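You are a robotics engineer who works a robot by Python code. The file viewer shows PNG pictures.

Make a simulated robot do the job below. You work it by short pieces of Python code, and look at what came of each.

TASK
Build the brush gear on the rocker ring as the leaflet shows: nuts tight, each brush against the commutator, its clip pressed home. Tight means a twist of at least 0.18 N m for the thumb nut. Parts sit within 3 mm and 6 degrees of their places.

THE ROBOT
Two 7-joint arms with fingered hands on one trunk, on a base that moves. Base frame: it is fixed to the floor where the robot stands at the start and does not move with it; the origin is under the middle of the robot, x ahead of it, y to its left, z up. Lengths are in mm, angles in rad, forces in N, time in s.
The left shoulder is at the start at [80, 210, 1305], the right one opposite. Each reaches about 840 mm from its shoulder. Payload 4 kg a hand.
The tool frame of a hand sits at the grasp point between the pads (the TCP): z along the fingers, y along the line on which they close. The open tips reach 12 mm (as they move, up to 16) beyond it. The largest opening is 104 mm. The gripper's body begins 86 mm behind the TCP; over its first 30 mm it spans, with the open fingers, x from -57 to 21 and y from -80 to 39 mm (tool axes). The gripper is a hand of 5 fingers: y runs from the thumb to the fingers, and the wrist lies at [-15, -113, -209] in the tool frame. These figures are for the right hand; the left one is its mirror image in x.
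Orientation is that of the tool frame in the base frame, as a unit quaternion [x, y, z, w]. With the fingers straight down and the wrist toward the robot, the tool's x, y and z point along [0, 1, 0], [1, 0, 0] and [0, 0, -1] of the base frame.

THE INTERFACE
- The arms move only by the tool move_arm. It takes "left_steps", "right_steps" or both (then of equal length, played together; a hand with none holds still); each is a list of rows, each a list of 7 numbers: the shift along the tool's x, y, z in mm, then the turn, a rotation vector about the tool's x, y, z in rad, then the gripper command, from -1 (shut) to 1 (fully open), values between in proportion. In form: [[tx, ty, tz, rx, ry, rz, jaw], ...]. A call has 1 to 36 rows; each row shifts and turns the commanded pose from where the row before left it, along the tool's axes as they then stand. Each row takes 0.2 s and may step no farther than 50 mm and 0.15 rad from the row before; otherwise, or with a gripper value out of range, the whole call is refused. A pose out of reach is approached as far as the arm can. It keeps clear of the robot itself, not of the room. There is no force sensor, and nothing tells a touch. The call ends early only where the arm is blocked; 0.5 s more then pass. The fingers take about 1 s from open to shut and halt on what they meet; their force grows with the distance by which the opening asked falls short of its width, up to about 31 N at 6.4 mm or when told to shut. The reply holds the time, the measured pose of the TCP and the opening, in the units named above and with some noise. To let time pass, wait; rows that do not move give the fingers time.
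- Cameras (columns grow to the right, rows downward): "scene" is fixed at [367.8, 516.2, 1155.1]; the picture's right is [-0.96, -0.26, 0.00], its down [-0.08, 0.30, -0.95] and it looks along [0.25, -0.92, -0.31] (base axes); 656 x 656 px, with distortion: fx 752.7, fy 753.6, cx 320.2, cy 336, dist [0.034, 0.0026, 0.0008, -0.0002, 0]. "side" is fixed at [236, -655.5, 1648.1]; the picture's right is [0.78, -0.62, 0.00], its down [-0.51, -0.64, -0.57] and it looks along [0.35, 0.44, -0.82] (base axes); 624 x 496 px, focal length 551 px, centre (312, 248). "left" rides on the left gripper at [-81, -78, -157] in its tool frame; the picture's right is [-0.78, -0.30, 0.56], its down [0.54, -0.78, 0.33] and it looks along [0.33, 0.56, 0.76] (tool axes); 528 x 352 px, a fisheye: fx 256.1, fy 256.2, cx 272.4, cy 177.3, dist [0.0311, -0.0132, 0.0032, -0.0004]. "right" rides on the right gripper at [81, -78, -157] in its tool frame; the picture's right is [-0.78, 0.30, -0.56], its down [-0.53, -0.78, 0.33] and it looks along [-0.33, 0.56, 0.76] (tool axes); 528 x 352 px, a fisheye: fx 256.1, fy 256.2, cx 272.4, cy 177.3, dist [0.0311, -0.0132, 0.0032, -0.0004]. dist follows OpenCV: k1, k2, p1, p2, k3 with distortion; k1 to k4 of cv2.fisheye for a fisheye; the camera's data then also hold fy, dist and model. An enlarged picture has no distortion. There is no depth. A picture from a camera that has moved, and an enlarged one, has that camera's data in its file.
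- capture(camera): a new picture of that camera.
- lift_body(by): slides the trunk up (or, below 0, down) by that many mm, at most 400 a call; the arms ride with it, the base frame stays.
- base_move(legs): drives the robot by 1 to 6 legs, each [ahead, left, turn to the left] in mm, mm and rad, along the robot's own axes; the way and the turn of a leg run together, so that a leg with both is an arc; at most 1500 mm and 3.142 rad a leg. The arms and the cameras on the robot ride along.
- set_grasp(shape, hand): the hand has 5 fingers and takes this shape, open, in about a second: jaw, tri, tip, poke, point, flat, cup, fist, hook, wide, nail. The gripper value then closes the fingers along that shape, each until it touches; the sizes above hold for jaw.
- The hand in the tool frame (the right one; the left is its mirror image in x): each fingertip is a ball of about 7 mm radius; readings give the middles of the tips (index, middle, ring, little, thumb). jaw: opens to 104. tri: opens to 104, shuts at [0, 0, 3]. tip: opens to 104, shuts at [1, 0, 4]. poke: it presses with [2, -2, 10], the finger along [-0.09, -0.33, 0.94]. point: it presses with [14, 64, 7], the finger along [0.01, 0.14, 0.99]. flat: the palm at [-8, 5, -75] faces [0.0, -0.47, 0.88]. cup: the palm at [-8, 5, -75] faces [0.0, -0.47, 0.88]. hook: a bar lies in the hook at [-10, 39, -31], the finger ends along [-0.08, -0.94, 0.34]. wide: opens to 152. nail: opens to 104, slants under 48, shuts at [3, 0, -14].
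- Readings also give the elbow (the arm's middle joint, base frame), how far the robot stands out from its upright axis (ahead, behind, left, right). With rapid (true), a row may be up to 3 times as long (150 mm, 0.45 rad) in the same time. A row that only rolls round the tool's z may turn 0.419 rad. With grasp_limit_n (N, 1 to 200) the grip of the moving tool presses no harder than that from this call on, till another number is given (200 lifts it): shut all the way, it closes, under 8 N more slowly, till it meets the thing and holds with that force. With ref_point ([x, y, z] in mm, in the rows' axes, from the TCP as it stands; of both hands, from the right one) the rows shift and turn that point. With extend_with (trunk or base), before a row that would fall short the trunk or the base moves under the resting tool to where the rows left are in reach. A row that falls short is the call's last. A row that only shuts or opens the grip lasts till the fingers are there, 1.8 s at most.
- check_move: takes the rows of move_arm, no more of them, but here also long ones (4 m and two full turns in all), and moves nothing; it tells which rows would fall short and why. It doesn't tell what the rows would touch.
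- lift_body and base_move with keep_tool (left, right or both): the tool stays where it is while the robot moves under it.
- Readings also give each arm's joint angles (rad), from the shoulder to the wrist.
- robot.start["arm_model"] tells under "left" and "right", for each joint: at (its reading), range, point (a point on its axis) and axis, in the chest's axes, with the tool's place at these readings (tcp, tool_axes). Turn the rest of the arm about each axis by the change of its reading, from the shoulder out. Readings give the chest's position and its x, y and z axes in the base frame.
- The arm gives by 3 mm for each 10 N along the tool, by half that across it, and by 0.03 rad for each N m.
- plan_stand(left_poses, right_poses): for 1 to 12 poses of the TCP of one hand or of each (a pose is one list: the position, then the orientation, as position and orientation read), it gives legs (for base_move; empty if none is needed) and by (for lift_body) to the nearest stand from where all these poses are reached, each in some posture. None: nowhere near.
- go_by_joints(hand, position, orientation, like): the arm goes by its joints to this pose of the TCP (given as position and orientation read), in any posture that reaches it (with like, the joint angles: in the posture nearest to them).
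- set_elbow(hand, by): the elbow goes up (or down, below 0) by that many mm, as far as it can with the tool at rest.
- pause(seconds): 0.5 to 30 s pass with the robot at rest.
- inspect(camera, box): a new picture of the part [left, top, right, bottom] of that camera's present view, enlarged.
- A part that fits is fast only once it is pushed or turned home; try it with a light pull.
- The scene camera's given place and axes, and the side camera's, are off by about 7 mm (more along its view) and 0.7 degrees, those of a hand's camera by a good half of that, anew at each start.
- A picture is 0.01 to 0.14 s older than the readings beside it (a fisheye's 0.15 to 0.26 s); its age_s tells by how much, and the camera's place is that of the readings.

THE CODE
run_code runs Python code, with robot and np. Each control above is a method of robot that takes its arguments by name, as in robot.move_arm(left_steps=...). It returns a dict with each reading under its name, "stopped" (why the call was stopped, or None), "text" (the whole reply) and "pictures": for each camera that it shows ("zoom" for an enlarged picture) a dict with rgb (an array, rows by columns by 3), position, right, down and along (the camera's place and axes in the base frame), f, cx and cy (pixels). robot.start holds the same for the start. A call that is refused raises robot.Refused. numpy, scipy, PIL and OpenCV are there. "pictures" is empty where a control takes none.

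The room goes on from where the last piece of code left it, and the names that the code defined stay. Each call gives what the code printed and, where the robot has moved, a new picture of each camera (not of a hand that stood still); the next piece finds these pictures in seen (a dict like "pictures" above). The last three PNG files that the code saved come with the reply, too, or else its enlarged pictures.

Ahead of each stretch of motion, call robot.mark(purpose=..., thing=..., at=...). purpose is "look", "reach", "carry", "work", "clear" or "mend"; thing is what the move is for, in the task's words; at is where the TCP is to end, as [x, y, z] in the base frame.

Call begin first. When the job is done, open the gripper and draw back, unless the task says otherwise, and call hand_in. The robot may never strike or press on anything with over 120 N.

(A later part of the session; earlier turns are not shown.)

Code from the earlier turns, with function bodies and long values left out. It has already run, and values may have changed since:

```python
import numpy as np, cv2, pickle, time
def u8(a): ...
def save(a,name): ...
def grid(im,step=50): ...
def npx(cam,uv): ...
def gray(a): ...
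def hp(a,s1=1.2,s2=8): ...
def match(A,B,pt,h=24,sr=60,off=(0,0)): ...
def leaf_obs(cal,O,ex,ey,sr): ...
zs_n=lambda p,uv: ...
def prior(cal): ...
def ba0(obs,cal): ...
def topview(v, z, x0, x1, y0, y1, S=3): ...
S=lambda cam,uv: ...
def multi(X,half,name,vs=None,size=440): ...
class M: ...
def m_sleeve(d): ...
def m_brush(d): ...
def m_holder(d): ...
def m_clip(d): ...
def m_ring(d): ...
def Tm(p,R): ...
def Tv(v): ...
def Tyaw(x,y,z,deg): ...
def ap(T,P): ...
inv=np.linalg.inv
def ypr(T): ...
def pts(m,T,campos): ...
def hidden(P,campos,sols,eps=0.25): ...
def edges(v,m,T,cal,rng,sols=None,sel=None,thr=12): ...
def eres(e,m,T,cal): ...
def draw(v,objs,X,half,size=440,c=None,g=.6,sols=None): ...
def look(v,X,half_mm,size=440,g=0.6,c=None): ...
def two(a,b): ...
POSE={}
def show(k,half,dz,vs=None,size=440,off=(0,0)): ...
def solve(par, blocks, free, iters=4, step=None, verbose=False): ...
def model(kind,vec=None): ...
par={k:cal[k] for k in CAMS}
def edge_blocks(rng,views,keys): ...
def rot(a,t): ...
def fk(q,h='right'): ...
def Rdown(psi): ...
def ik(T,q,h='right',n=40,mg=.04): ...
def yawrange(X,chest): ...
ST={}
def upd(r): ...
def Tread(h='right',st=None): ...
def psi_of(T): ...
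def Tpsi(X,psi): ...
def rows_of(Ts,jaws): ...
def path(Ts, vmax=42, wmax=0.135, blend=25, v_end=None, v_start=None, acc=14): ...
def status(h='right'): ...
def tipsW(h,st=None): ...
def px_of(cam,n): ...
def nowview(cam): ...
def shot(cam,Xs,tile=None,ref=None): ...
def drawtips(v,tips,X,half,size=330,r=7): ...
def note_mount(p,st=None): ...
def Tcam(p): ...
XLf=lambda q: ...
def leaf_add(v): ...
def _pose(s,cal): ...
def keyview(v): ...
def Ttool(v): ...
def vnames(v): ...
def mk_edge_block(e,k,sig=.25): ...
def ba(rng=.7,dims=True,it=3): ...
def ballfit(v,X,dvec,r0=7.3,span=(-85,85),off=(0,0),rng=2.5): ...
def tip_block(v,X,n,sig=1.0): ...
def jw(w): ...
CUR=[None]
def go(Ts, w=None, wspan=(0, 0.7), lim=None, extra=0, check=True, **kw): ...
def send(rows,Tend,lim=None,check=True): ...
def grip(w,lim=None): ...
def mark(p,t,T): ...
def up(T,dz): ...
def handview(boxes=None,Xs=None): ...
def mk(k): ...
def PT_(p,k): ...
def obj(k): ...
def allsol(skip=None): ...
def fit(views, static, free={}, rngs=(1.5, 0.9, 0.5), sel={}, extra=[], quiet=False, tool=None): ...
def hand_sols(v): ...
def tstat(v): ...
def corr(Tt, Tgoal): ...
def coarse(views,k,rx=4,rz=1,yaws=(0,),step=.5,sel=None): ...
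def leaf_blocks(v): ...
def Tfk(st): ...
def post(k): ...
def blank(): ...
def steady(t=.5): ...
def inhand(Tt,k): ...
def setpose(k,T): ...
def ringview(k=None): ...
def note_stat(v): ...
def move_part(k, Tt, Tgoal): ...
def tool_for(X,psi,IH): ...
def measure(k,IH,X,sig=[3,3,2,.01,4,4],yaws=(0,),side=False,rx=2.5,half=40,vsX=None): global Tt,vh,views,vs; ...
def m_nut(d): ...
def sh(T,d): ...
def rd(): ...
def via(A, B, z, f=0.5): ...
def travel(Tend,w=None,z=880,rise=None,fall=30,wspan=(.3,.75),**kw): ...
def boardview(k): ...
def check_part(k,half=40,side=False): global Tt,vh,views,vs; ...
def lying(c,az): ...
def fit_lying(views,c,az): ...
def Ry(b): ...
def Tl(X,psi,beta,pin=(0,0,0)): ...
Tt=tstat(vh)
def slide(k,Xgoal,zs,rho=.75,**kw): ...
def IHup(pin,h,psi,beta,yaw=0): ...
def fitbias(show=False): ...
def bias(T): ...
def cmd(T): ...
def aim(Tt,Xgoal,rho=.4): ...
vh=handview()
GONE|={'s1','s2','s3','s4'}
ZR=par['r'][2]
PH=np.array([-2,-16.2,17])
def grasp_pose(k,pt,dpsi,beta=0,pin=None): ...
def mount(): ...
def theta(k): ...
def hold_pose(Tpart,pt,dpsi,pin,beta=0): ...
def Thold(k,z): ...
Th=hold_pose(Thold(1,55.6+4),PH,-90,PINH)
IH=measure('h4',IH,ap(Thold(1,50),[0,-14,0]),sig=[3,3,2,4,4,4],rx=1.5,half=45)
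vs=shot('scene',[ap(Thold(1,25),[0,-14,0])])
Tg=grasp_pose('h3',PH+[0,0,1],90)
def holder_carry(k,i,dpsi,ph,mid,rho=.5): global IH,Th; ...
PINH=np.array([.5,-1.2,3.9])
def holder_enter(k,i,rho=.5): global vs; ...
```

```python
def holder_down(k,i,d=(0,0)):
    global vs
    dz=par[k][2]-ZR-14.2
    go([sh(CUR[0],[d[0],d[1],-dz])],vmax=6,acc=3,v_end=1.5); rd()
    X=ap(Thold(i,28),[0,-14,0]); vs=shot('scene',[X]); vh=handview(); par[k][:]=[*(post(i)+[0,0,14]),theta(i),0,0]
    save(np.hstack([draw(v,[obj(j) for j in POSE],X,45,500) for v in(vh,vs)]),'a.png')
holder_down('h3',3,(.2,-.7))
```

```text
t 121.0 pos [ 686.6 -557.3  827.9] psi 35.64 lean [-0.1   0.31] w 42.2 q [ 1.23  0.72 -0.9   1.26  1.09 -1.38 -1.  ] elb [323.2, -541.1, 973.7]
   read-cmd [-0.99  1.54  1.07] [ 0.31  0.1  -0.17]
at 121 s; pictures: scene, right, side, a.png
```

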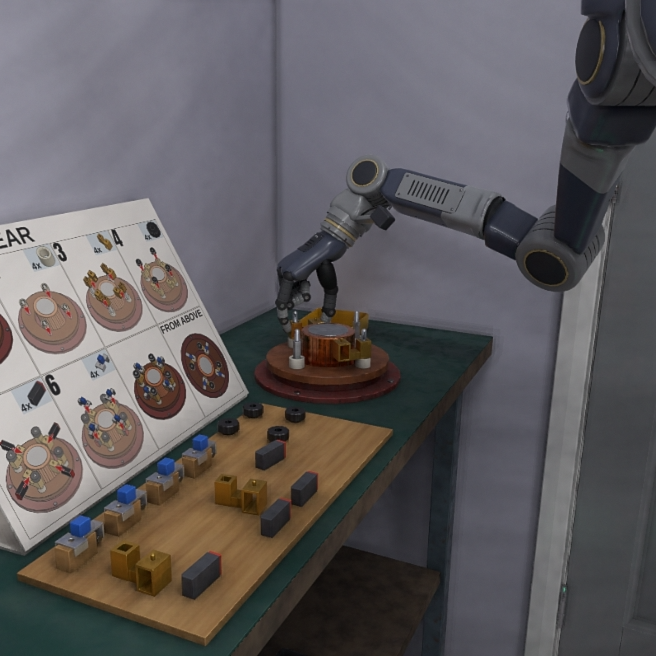

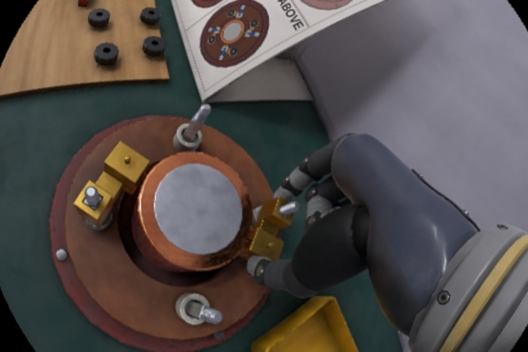

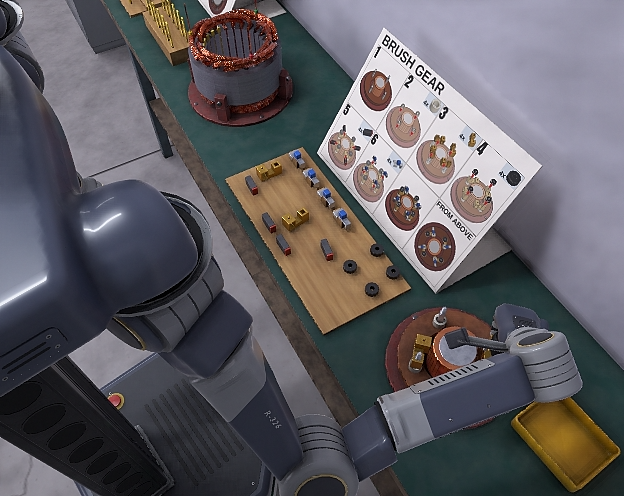

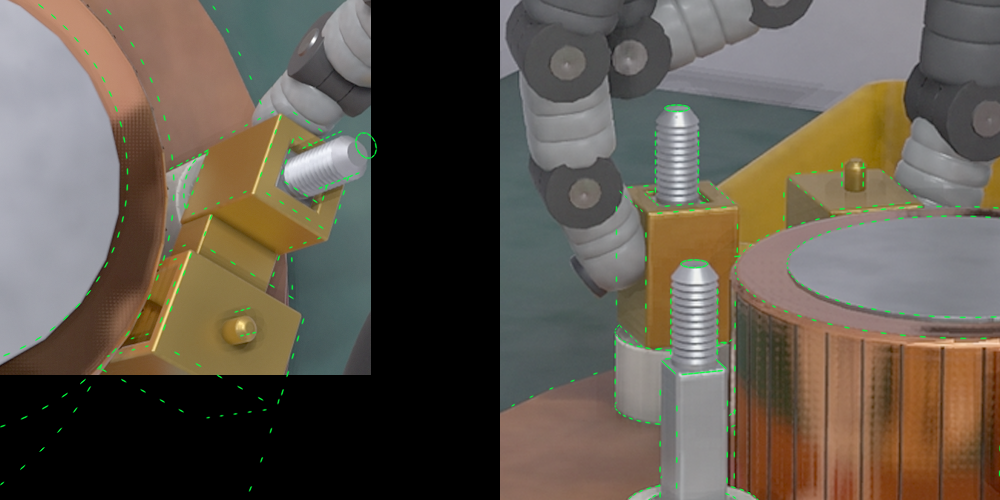

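```python
mark('clear','brush holder',up(CUR[0],50))
grip(59); fitbias()
Tg=grasp_pose('h2',PH+[0,0,1],90); print(Tg[:3,3],psi_of(Tg))
mark('reach','brush holder',Tg)
r=go([up(CUR[0],58),Tl([650,-330,885],15,0),cmd(up(Tg,60)),cmd(up(Tg,28))],blend=40); steady()
check_part('h2',half=55); print(ST['right_fingertips'])
```

```text
t 122.5 pos [ 686.1 -556.8  827.2] psi 35.64 lean [-0.25  0.26] w 61.4 q [ 1.23  0.72 -0.9   1.26  1.09 -1.38 -1.  ] elb [325.9, -539.1, 968.6]
tips [[-0.6, 35.9, 4.2], [-8.2, -4.4, -48.5], [-25.2, -7.7, -57.1], [-36.5, -7.9, -63.1], [0.2, -38.4, 3.9]]
[ 620.67 -117.36  789.72] -0.3589363710893281
t 126.9 pos [ 623.4 -114.2  819. ] psi -0.16 lean [-0.08  0.08] w 61.1 q [ 0.13  0.45 -1.19  1.68 -0.14 -1.54  1.07] elb [396.2, -391.1, 931.5]
t 127.4 pos [ 623.3 -113.7  819.6] psi -0.16 lean [-0.08  0.08] w 61.1 q [ 0.14  0.45 -1.19  1.69 -0.14 -1.54  1.07] elb [396.2, -391.1, 931.5]
ri/n3:13,0.13 ri/h1:127,0.07 ri/b1:63,0.10 ri/b2:62,0.13 ri/b3:63,0.24 ri/c1:110,0.05 ri/c2:103,0.09 ri/c3:68,0.06 ri/c4:31,0.17 ri/h2:119,0.09 sc/h2:125,0.06
v31 [-0.91  0.67 -1.06  3.03  1.54 -0.52] +- [0.03 0.04 0.06 0.54 0.62 0.23]
h2 [ 636.31 -118.63  767.74  -90.2 ] +- [0.04 0.06 0.05 0.08]
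tool [ 622.88 -114.79  819.91] psi -0.13 lean [-0.24  0.19]  cmd [ 622.04 -118.22  817.25] psi -0.36  diff [0.84 3.43 2.66]
   read-cmd [1.26 4.52 2.35] [0.08 0.08 0.2 ]
moved [ 0.04 -0.07 -0.07  0.16]
[[-0.6, 35.9, 4.2], [-8.2, -3.2, -47.1], [-24.6, -7.5, -55.9], [-36.3, -7.9, -62.1], [-0.3, -36.9, 3.1]]
at 127 s; pictures: scene, right, side, a.png
```

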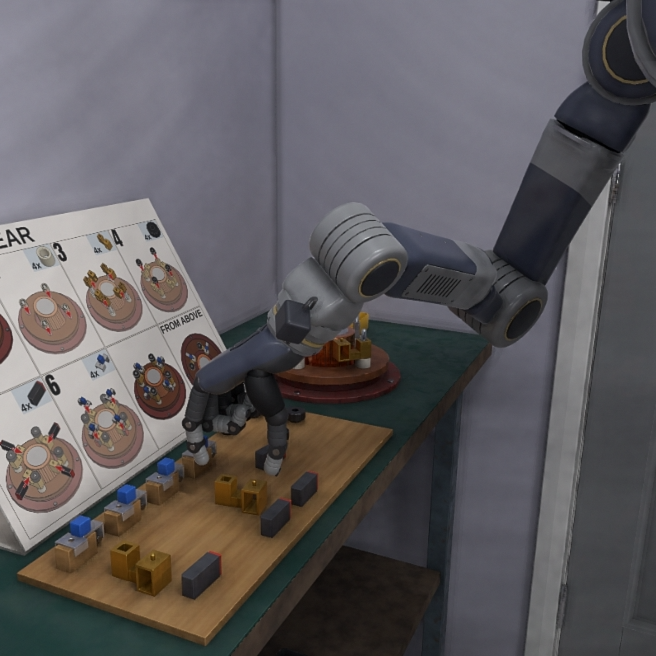

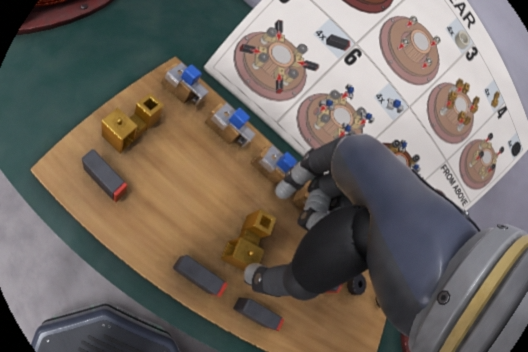

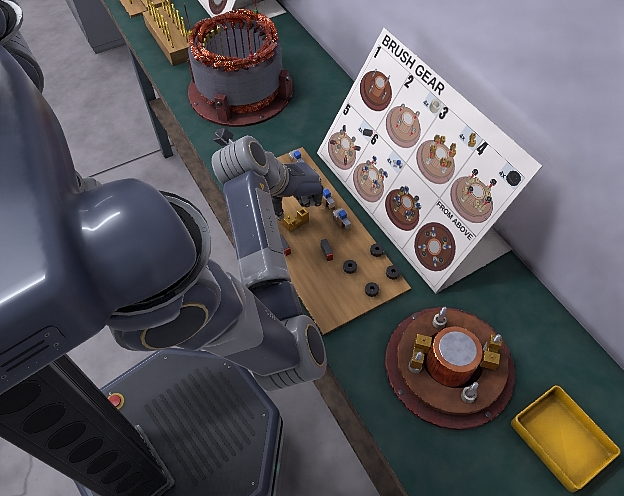

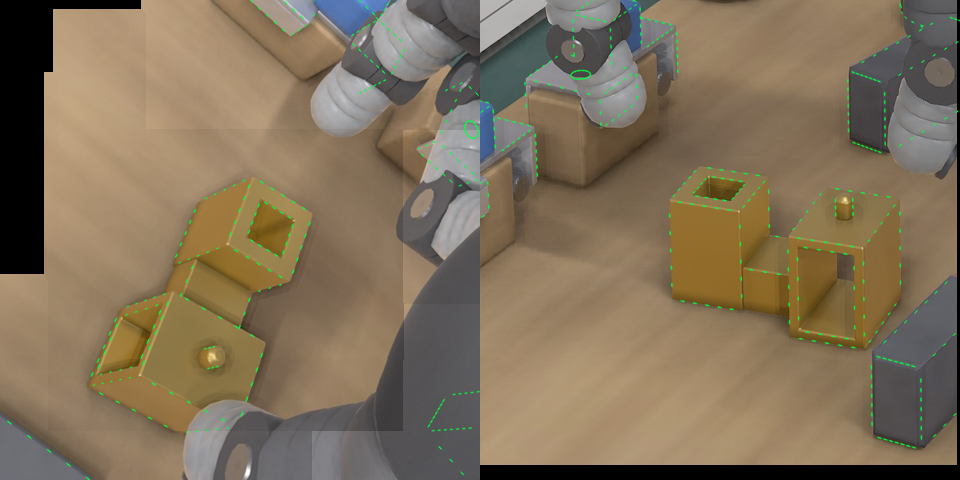

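```python
holder_carry('h2',2,90,PH+[0,0,1],[Tl([615,-370,905],-25,0)],rho=.3)
```

```text
t 128.6 pos [ 621.4 -118.4  791.2] psi -0.16 lean [0. 0.] w 61.1 q [ 0.2   0.4  -1.24  1.64 -0.19 -1.45  1.08] elb [381.8, -394.1, 928.2]
   read-cmd [0.03 0.59 2.61] [0.  0.  0.2]
t 130.1 pos [ 621.4 -118.2  791. ] psi -0.16 lean [0. 0.] w 43.1 q [ 0.2   0.4  -1.24  1.64 -0.19 -1.45  1.08] elb [377.8, -398.5, 925.2]
tips [[-1.3, 28.1, 3.6], [-7.9, -3.1, -52.1], [-25.4, -7.0, -61.4], [-35.7, -6.8, -66.5], [-0.2, -31.5, 2.8]]
-54.18925248181421
t 134.6 pos [ 603.  -568.8  870.9] psi -54.00 lean [-0.14  0.07] w 42.8 q [ 1.22  0.26 -0.85  1.95 -0.16 -1.58  0.56] elb [282.9, -422.2, 915.0]
t 135.1 pos [ 603.  -568.8  871. ] psi -54.00 lean [-0.14  0.07] w 42.8 q [ 1.22  0.26 -0.85  1.95 -0.16 -1.58  0.56] elb [282.9, -422.2, 915.0]
   read-cmd [-2.04  0.53 -2.43] [0.07 0.14 0.19]
coarse h2 [0.5 0.  0. ] 0
ri/s1:38,0.28 ri/s2:32,0.25 ri/s4:72,0.18 ri/h3:100,0.20 ri/h4:102,0.13 ri/r:403,0.09 ri/s3:54,0.06 ri/h2:114,0.07 sc/h2:98,0.08
v32 [0.67 1.13 0.22 1.44 1.87 1.24] +- [0.03 0.04 0.05 0.55 0.54 0.28]
h2 [ 610.72 -580.91  849.78 -143.91   -0.06   -1.34] +- [0.06 0.08 0.05 0.08 0.11 0.14]
tool [ 603.13 -567.61  872.82] psi -53.87 lean [-0.26  0.02]  cmd [ 605.04 -569.33  873.43] psi -54.19  diff [-1.92  1.72 -0.61]
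in hand [-1.62 15.28 23.  ]
off [ 0.27  0.11 58.19] 0.28364204709495766
at 135 s; pictures: scene, right, side, a.png
```

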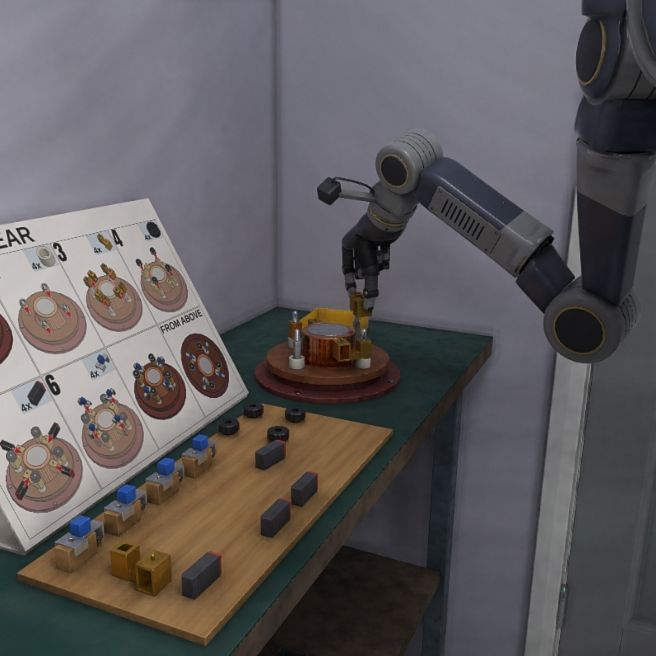

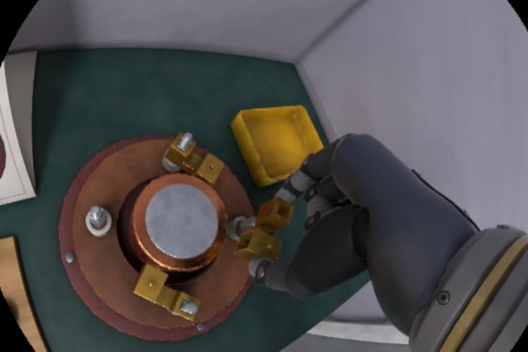

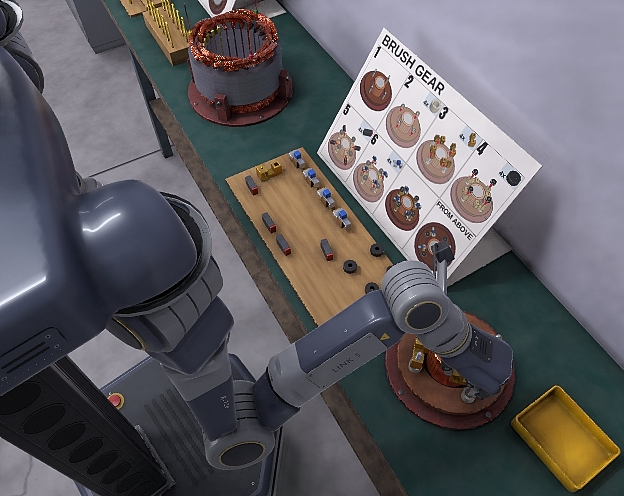

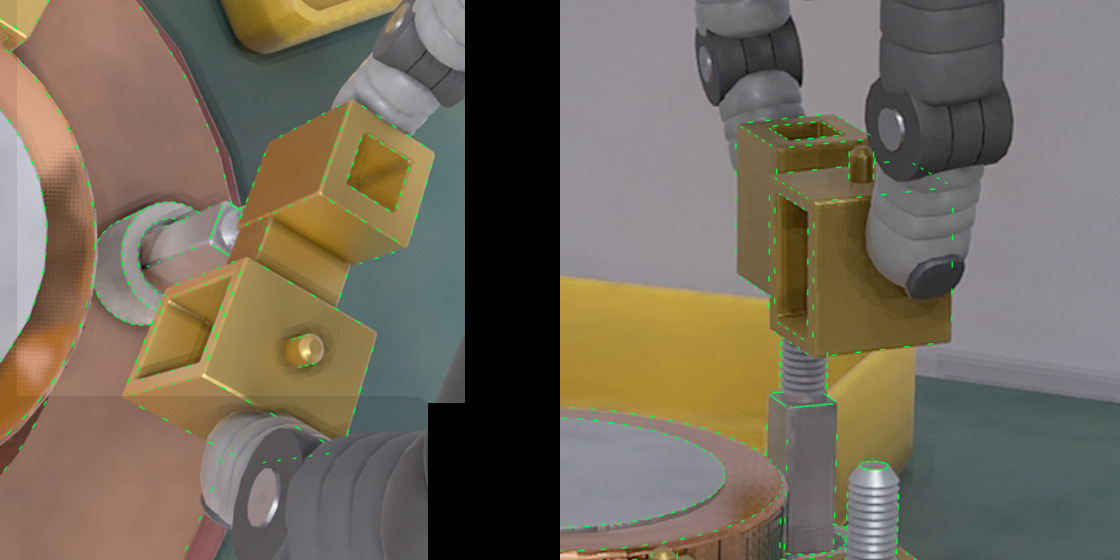

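```python
print(bias(CUR[0]))
holder_enter('h2',2,rho=.3)
```

```text
[-2.15  1.36  0.46]
t 137.0 pos [ 602.5 -567.6  848.9] psi -54.47 lean [-0.4   0.11] w 42.9 q [ 1.24  0.2  -0.85  1.9  -0.2  -1.49  0.56] elb [276.8, -403.3, 909.7]
   read-cmd [-2.44  1.59  0.42] [ 0.11  0.4  -0.28]
coarse h2 [ 0.  0. -1.] 0
sc/h2:100,0.10
h2 [ 610.36 -581.07  825.93 -144.37   -0.16   -1.75] +- [0.13 0.39 0.12 0.12 0.13 0.21]
z 34.342224519192655
at 137 s; pictures: scene, right, side, a.png
```

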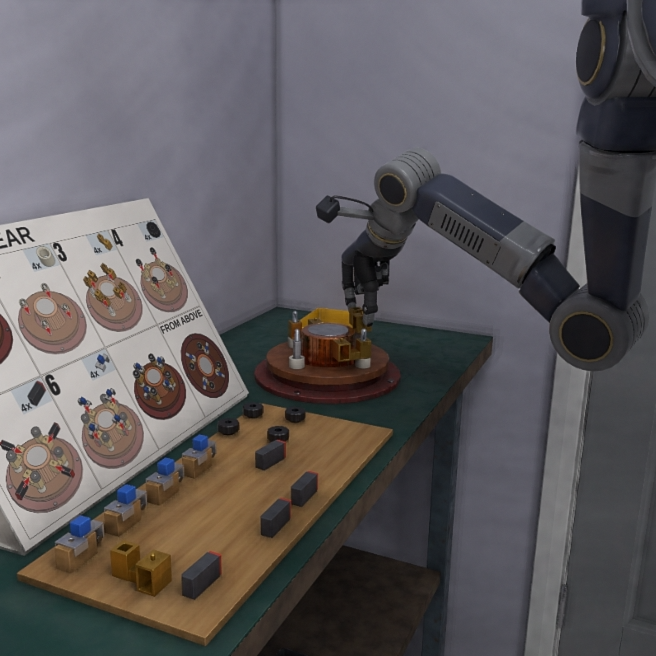

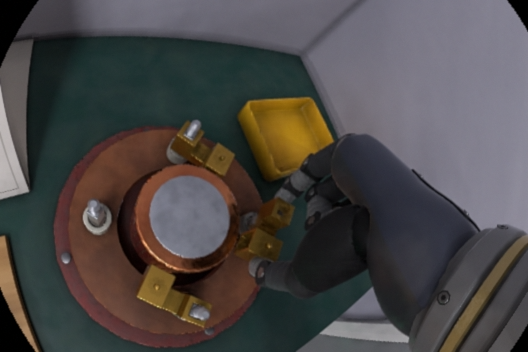

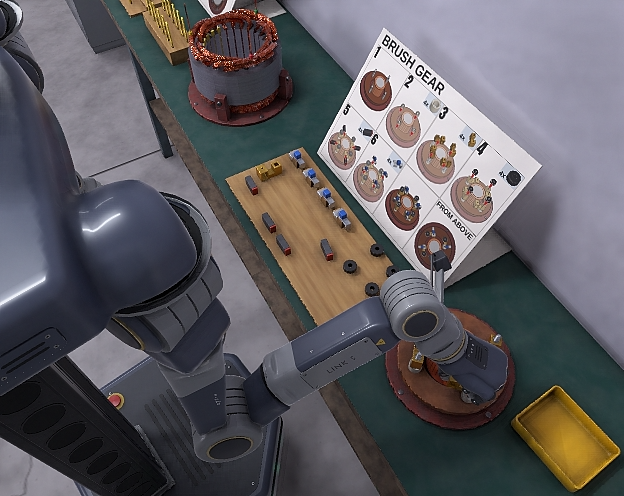

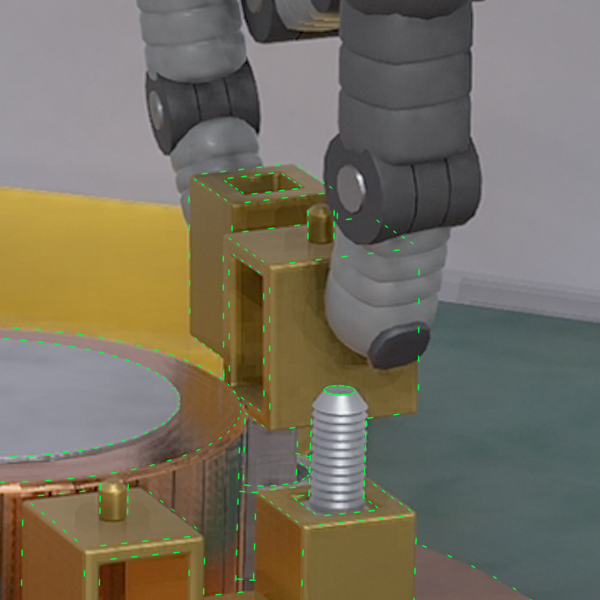

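```python
holder_down('h2',2,(.1,-.1))
b=PT_(par,'b1'); h=PT_(par,'h1')
print('brush side in holder frame',ap(inv(h)@b,[[-19.5,6,20],[0,6,20],[19.5,6,20]]))
```

```text
t 138.3 pos [ 604.  -567.7  829. ] psi -54.47 lean [-0.25  0.04] w 42.8 q [ 1.25  0.15 -0.85  1.86 -0.23 -1.41  0.55] elb [272.9, -390.4, 904.3]
   read-cmd [-1.04  1.59  0.66] [ 0.04  0.25 -0.28]
brush side in holder frame [[ -4.9  -60.08  19.95]
 [ 14.58 -61.04  19.95]
 [ 34.05 -61.99  19.95]]
at 138 s; pictures: scene, right, side, a.png
```

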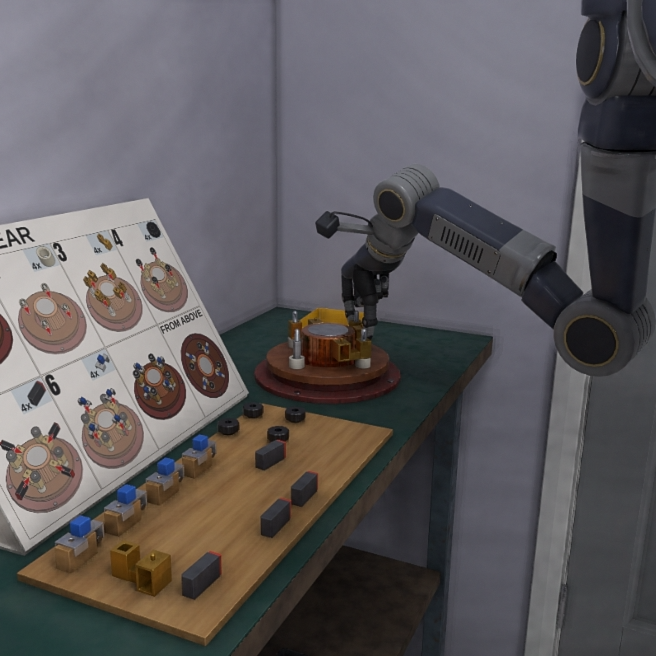

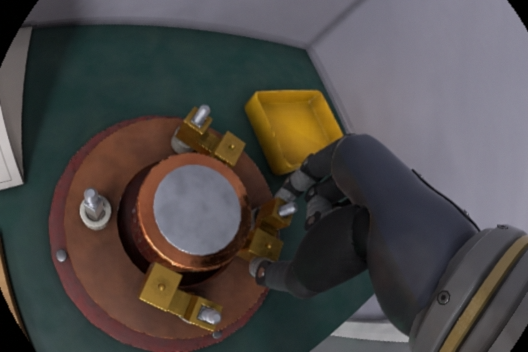

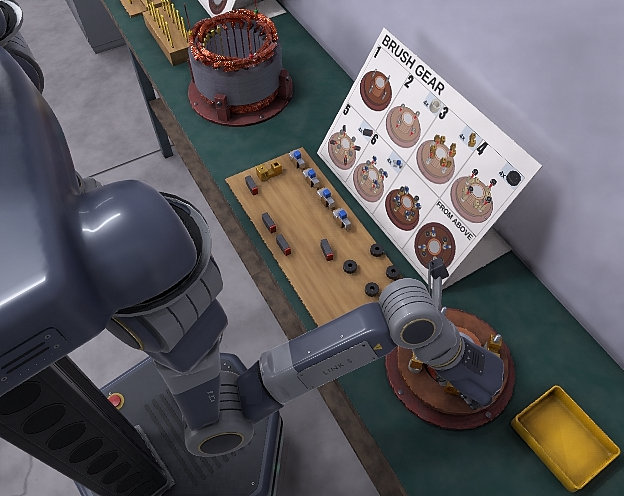

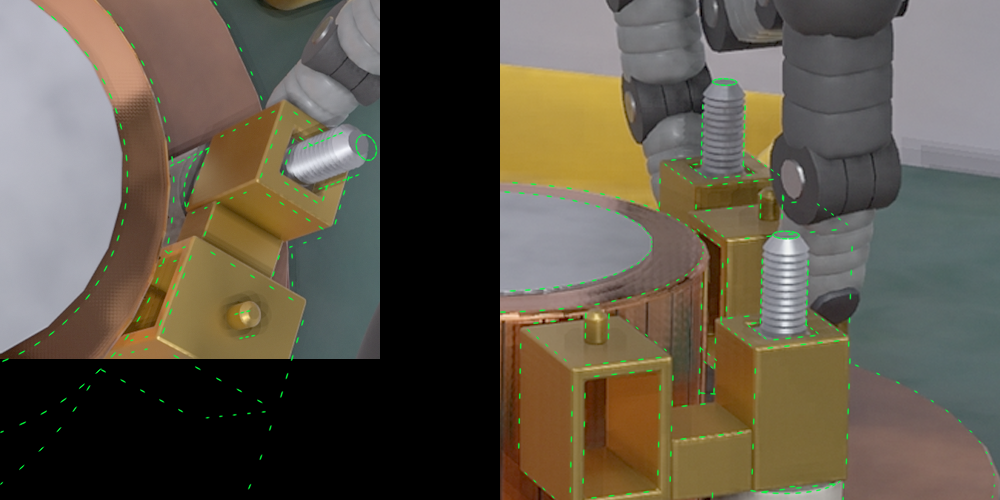

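```python
mark('clear','brush holder',up(CUR[0],50))
grip(56); fitbias()
PH1=np.array([-2.8,-15.2,18.5])
Tg=grasp_pose('h1',PH1,84); print(Tg[:3,3],psi_of(Tg))
mark('reach','brush holder',Tg)
r=go([up(CUR[0],58),Tl([625,-280,885],-35,0),cmd(up(Tg,60)),cmd(up(Tg,21))],blend=40); steady()
check_part('h1',half=55); print(ST['right_fingertips'])
tips=ap(Tt,np.array(ST['right_fingertips'])+[.9,0,.5])[[0,4]]; print(ap(inv(PT_(par,'h1')),tips))
save(np.hstack([drawtips(v,tips,tips.mean(0)-[0,0,10],55,600) for v in(vh,vs)]),'b.png')
```

```text
t 139.6 pos [ 604.4 -567.4  829.5] psi -54.36 lean [-0.11 -0.04] w 56.5 q [ 1.25  0.15 -0.85  1.87 -0.23 -1.41  0.55] elb [271.5, -391.2, 905.5]
tips [[-0.8, 34.8, 4.2], [-8.3, -3.8, -48.0], [-24.9, -6.5, -59.1], [-37.3, -8.2, -64.8], [-0.2, -35.6, 3.5]]
[656.97  21.43 790.21] -15.14978825207777
t 144.5 pos [656.8  18.3 812.5] psi -15.27 lean [-0.16  0.02] w 56.5 q [-0.54  0.85 -0.94  1.    0.01 -1.58  1.55] elb [470.2, -257.2, 999.3]
t 145.0 pos [656.7  18.3 812.4] psi -15.27 lean [-0.16  0.02] w 56.5 q [-0.54  0.85 -0.94  1.    0.01 -1.58  1.55] elb [470.2, -257.2, 999.3]
ri/s2:7,0.11 ri/b1:63,0.13 ri/b2:58,0.07 ri/b3:51,0.06 ri/c1:66,0.04 ri/c2:20,0.12 ri/h1:119,0.05 sc/h1:120,0.08
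v34 [-0.45 -0.64  0.67  0.29  0.85  1.24] +- [0.05 0.05 0.07 0.58 0.8  0.29]
h1 [671.29  17.1  767.71 -99.06] +- [0.05 0.07 0.06 0.07]
tool [656.45  18.95 812.39] psi -15.25 lean [-0.23 -0.03]  cmd [658.33  20.2  810.69] psi -15.15  diff [-1.88 -1.25  1.7 ]
   read-cmd [-1.63 -1.9   1.71] [ 0.02  0.16 -0.13]
moved [ 0.1  -0.17 -0.1   0.09]
[[-0.8, 34.8, 4.2], [-8.3, -4.7, -47.3], [-25.0, -6.7, -56.0], [-36.4, -9.0, -61.9], [-0.2, -35.6, 3.5]]
[[  4.16  19.64  39.85]
 [ -4.02 -50.28  40.81]]
at 145 s; pictures: scene, right, side, a.png, b.png
```

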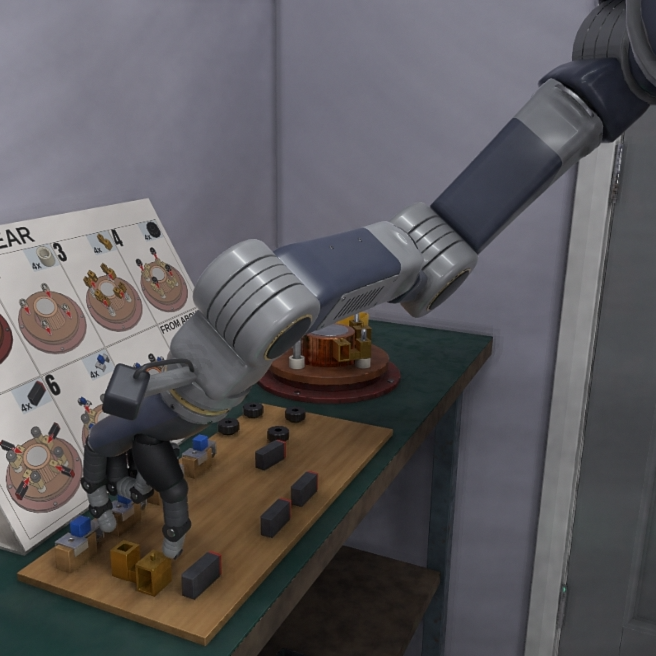

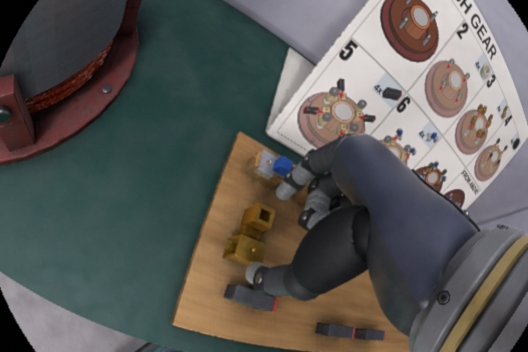

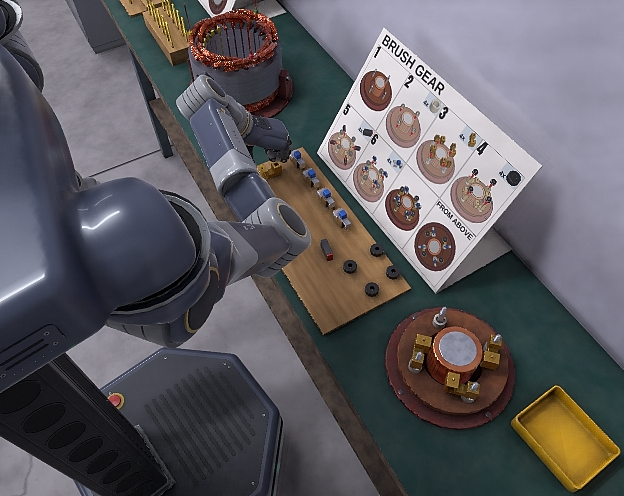

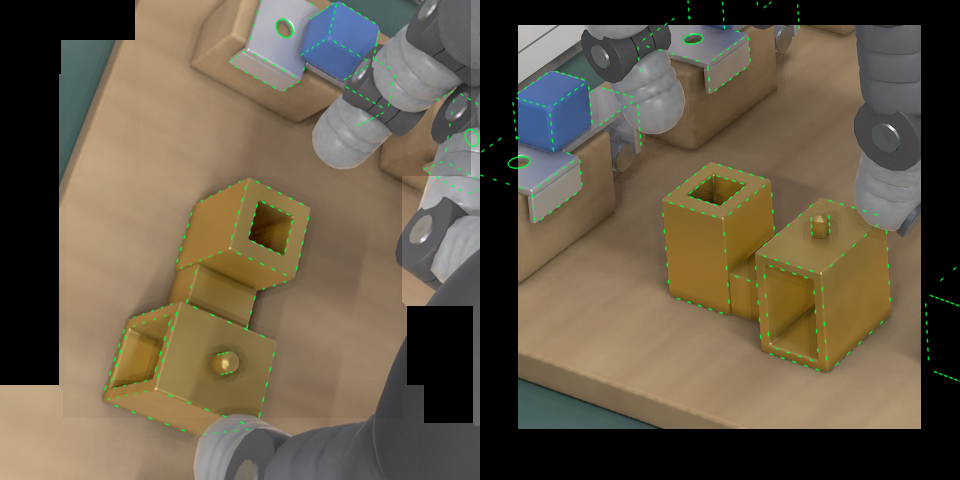

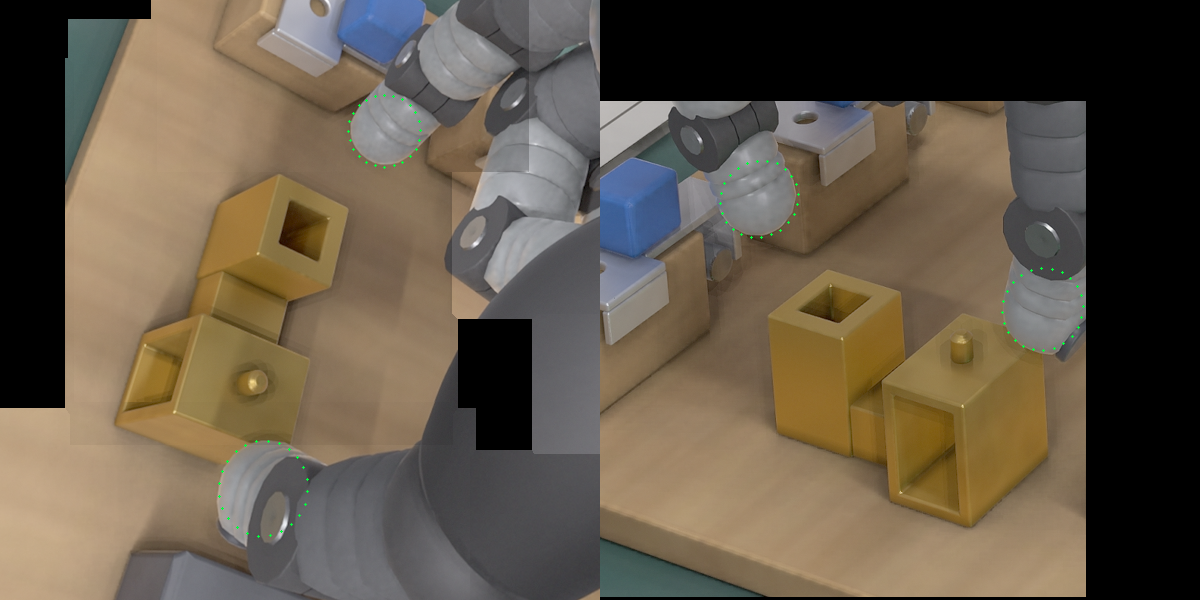

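```python
go([up(aim(Tt,Tg[:3,3],.35),15),aim(Tt,Tg[:3,3],.35)],vmax=6,acc=3,blend=4); rd()
vs=shot('scene',[par['h1'][:3]+[-25,0,15],par['h1'][:3]+[-55,0,15]])
save(draw(vs,[obj(j) for j in POSE],par['h1'][:3]+[-30,0,15],55,700),'a.png')
```

```text
t 146.3 pos [657.   20.6 790.8] psi -15.27 lean [-0.09 -0.07] w 56.5 q [-0.56  0.84 -0.94  0.94  0.   -1.52  1.57] elb [466.8, -258.3, 997.5]
   read-cmd [-1.51 -0.47  1.52] [-0.07  0.09 -0.13]
at 146 s; pictures: scene, right, side, a.png
```

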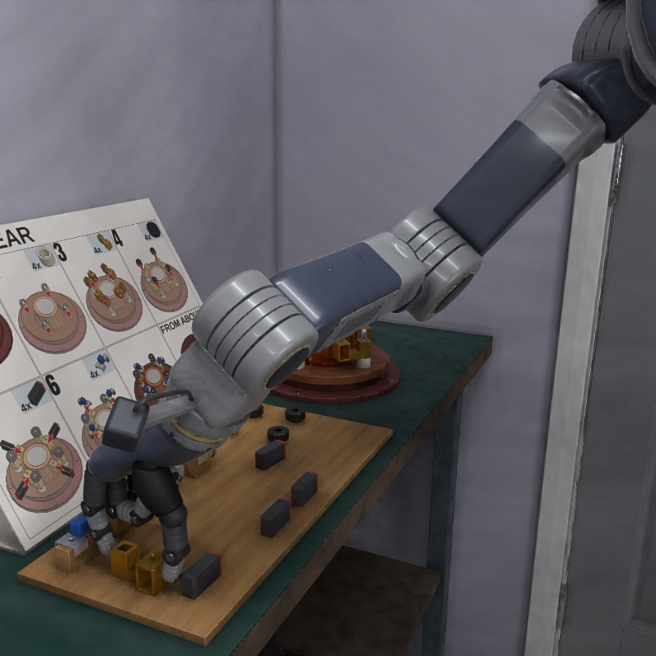

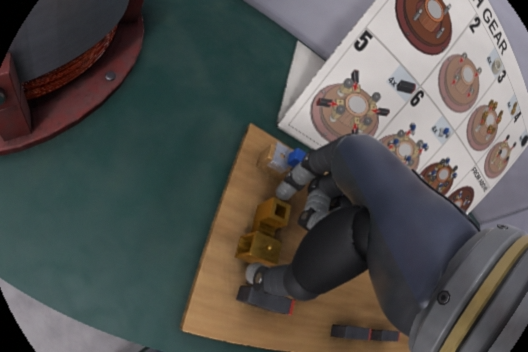

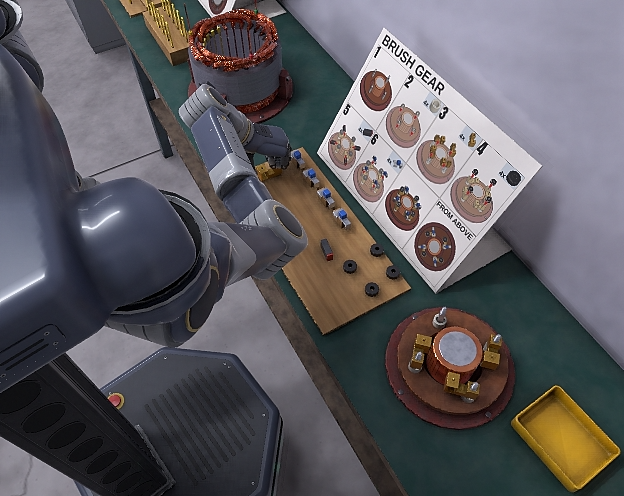

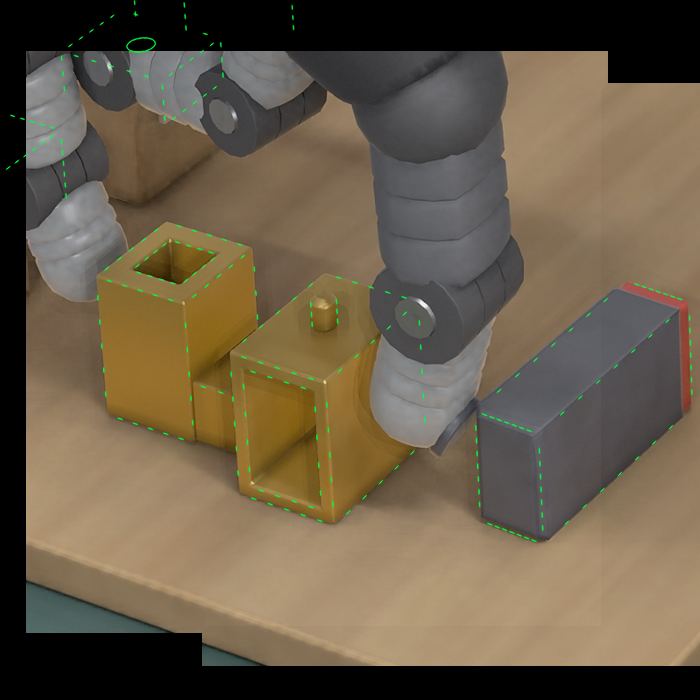

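```python
k='h1';i=0; GONE.add(k)
grip(0,12); assert 40<ST['right_width']<51
ph=np.array([-2,-16.2,19.2])
Th=hold_pose(Thold(i,55.6+4.5),ph,84,PINH); print(psi_of(Th))
mark('carry','brush holder',up(Th,-46))
go([up(CUR[0],75),Tl([660,-180,900],35,0),Tl([672,-400,905],100,0),cmd(up(Th,28)),cmd(Th)],vmax=36,wmax=.12,blend=40); steady(); rd()
par[k]=np.zeros(6)
IH=measure(k,inv(Th)@Thold(i,60),ap(Thold(i,62),[0,-14,0]),side=True,sig=[3,3,2,4,4,4],yaws=(-6,-4,-2,0,2,4),half=45); print('off',par[k][:3]-post(i),par[k][3]-theta(i))
```

```text
t 147.6 pos [657.1  20.5 790.4] psi -15.27 lean [-0.09 -0.07] w 44.3 q [-0.56  0.84 -0.94  0.94  0.   -1.52  1.57] elb [466.8, -258.3, 997.5]
tips [[-0.2, 27.0, 3.2], [-8.3, -3.2, -52.9], [-25.2, -7.9, -61.5], [-34.9, -8.1, -66.8], [-0.1, -30.9, 2.4]]
119.81074751818579
t 153.1 pos [ 674.5 -477.4  874.5] psi 119.66 lean [-0.31  0.27] w 43.4 q [ 0.85  1.17 -1.25  0.87  1.63 -1.87 -2.04] elb [442.5, -577.4, 1083.0]
t 153.6 pos [ 674.  -476.4  873.7] psi 119.66 lean [-0.31  0.27] w 43.4 q [ 0.85  1.17 -1.25  0.88  1.63 -1.87 -2.04] elb [442.7, -577.0, 1083.7]
   read-cmd [-2.68 -1.08 -0.57] [ 0.27  0.31 -0.15]
coarse h1 [ 0.5  0.5 -0.5] -2
ri/s1:32,0.23 ri/s2:39,0.16 ri/s4:51,0.28 ri/n1:22,0.10 ri/n2:21,0.09 ri/n3:21,0.19 ri/n4:80,0.12 ri/h2:126,0.14 ri/h3:109,0.12 ri/h4:101,0.18 ri/b4:22,0.05 ri/r:367,0.10 ri/s3:33,0.12 ri/h1:112,0.07 sc/h1:81,0.08 si/h1:78,0.08
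v35 [ 0.14 -0.42  1.07  0.24  0.71 -0.  ] +- [0.03 0.02 0.04 0.21 0.4  0.14]
h1 [ 667.35 -462.43  850.62   33.75    0.34    0.22] +- [0.05 0.05 0.04 0.07 0.11 0.12]
tool [ 674.55 -476.07  874.25] psi 119.61 lean [-0.31  0.13]  cmd [ 676.68 -475.32  874.27] psi 119.81  diff [-2.12 -0.74 -0.01]
in hand [-0.56 15.3  23.7 ]
off [-1.42 -2.28 59.03] -2.060168749578601
at 154 s; pictures: scene, right, side, a.png
```

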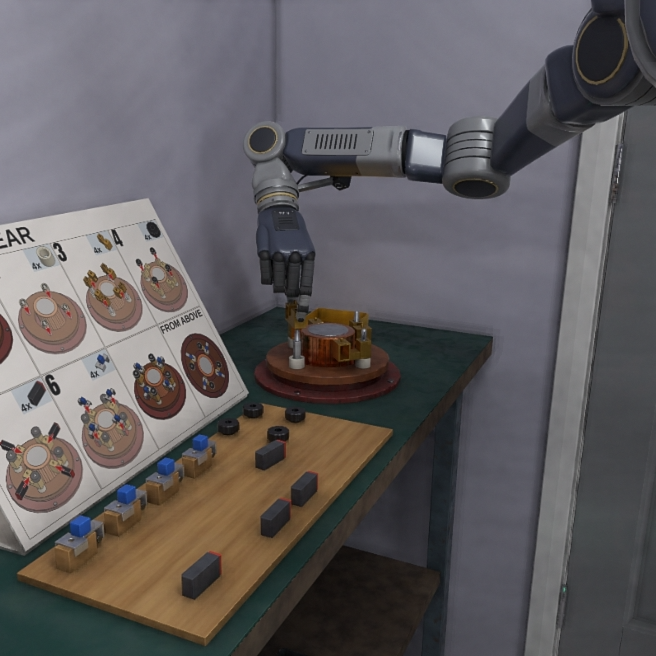

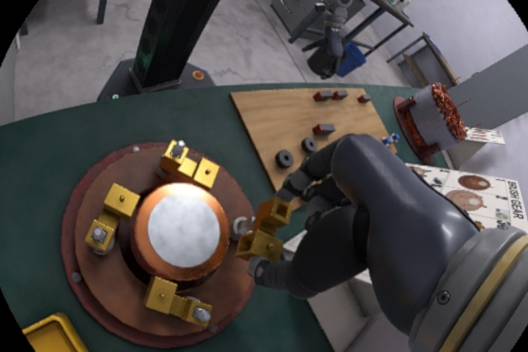

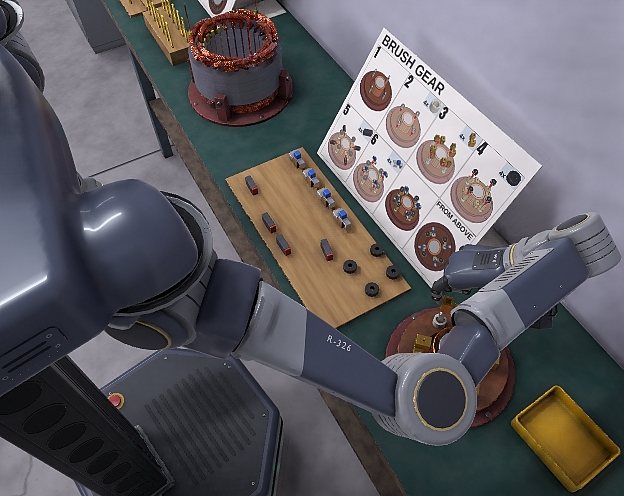

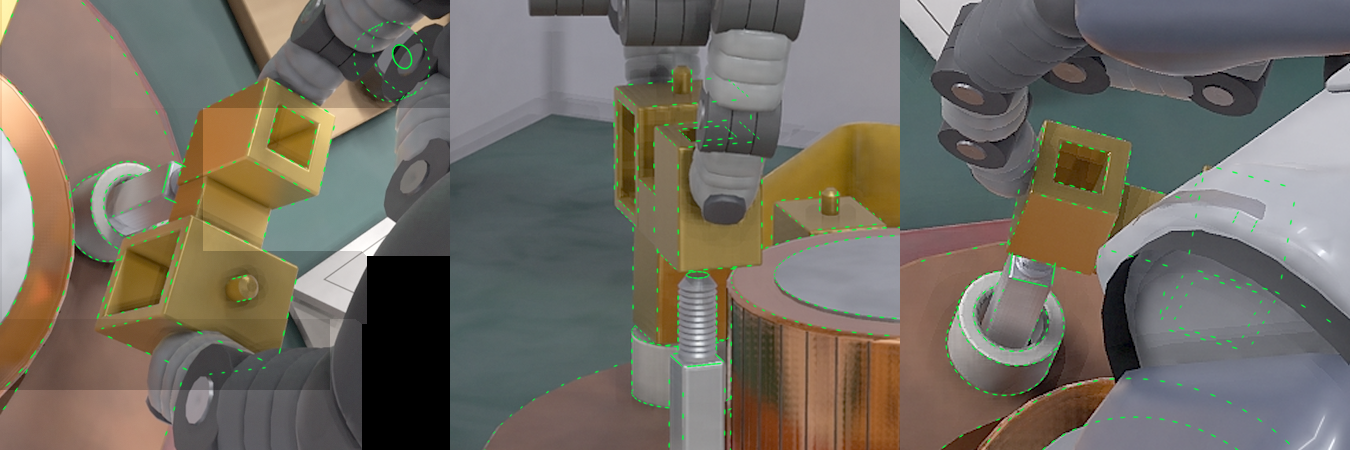

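```python
def aim_part(k,Tgoal,rho,tilt=False):
    # commanded pose that puts part k at Tgoal (yaw, and tilt if asked)
    Tp=PT_(par,k)
    if tilt: dR=Tgoal[:3,:3]@Tp[:3,:3].T
    else: dR=rot([0,0,1],np.radians(((ypr(Tgoal)[0]-ypr(Tp)[0])+180)%360-180))
    X=Tgoal[:3,3]+dR@(Tt[:3,3]-Tp[:3,3]); d=Tt[:3,3]-CUR[0][:3,3]
    T=Tm(X,dR@CUR[0][:3,:3]); T[:3,3]-=rho*d+(1-rho)*bias(T); return T
print(bias(CUR[0]))
T1=aim_part('h1',Thold(0,41),.5)
go([up(T1,16.5),up(T1,9),T1],vmax=4,wmax=.02,acc=2,blend=2,v_end=2); steady(); rd()
IH=measure('h1',IH,ap(Thold(0,50),[0,-14,0]),side=True,sig=[3,3,2,4,4,4],rx=2,yaws=(-2,0,2),half=45); print('off',par['h1'][:3]-post(0),par['h1'][3]-theta(0))
```

```text
[-0.21  2.15  0.52]
t 156.0 pos [ 675.8 -471.8  854.2] psi 121.80 lean [-0.17  0.19] w 43.4 q [ 0.82  1.16 -1.29  0.83  1.63 -1.84 -2.1 ] elb [448.5, -569.8, 1078.4]
t 156.5 pos [ 675.8 -471.8  854.2] psi 121.91 lean [-0.06  0.22] w 43.4 q [ 0.82  1.16 -1.29  0.83  1.63 -1.84 -2.1 ] elb [448.5, -569.8, 1078.4]
   read-cmd [-1.83  2.44 -1.77] [0.22 0.06 0.04]
coarse h1 [0. 0. 0.] 2
ri/s1:32,0.29 ri/s2:38,0.17 ri/s4:47,0.23 ri/n1:8,0.13 ri/n2:19,0.08 ri/n4:61,0.09 ri/h2:125,0.19 ri/h3:102,0.12 ri/h4:95,0.18 ri/r:337,0.11 ri/s3:35,0.11 ri/h1:114,0.08 sc/h1:87,0.08 si/h1:69,0.07
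v36 [ 1.34 -0.1  -0.75 -0.37  0.41 -0.16] +- [0.02 0.02 0.04 0.26 0.48 0.18]
h1 [ 668.94 -458.93  831.35   37.39    0.17    0.1 ] +- [0.05 0.05 0.04 0.07 0.1  0.13]
tool [ 676.56 -472.23  854.97] psi 121.96 lean [-0.09  0.31]  cmd [ 677.63 -474.24  855.97] psi 121.87  diff [-1.06  2.01 -1.  ]
in hand [-0.53 15.19 23.7 ]
off [ 0.17  1.22 39.76] 1.5832339910627482
at 157 s; pictures: scene, right, side, a.png
```

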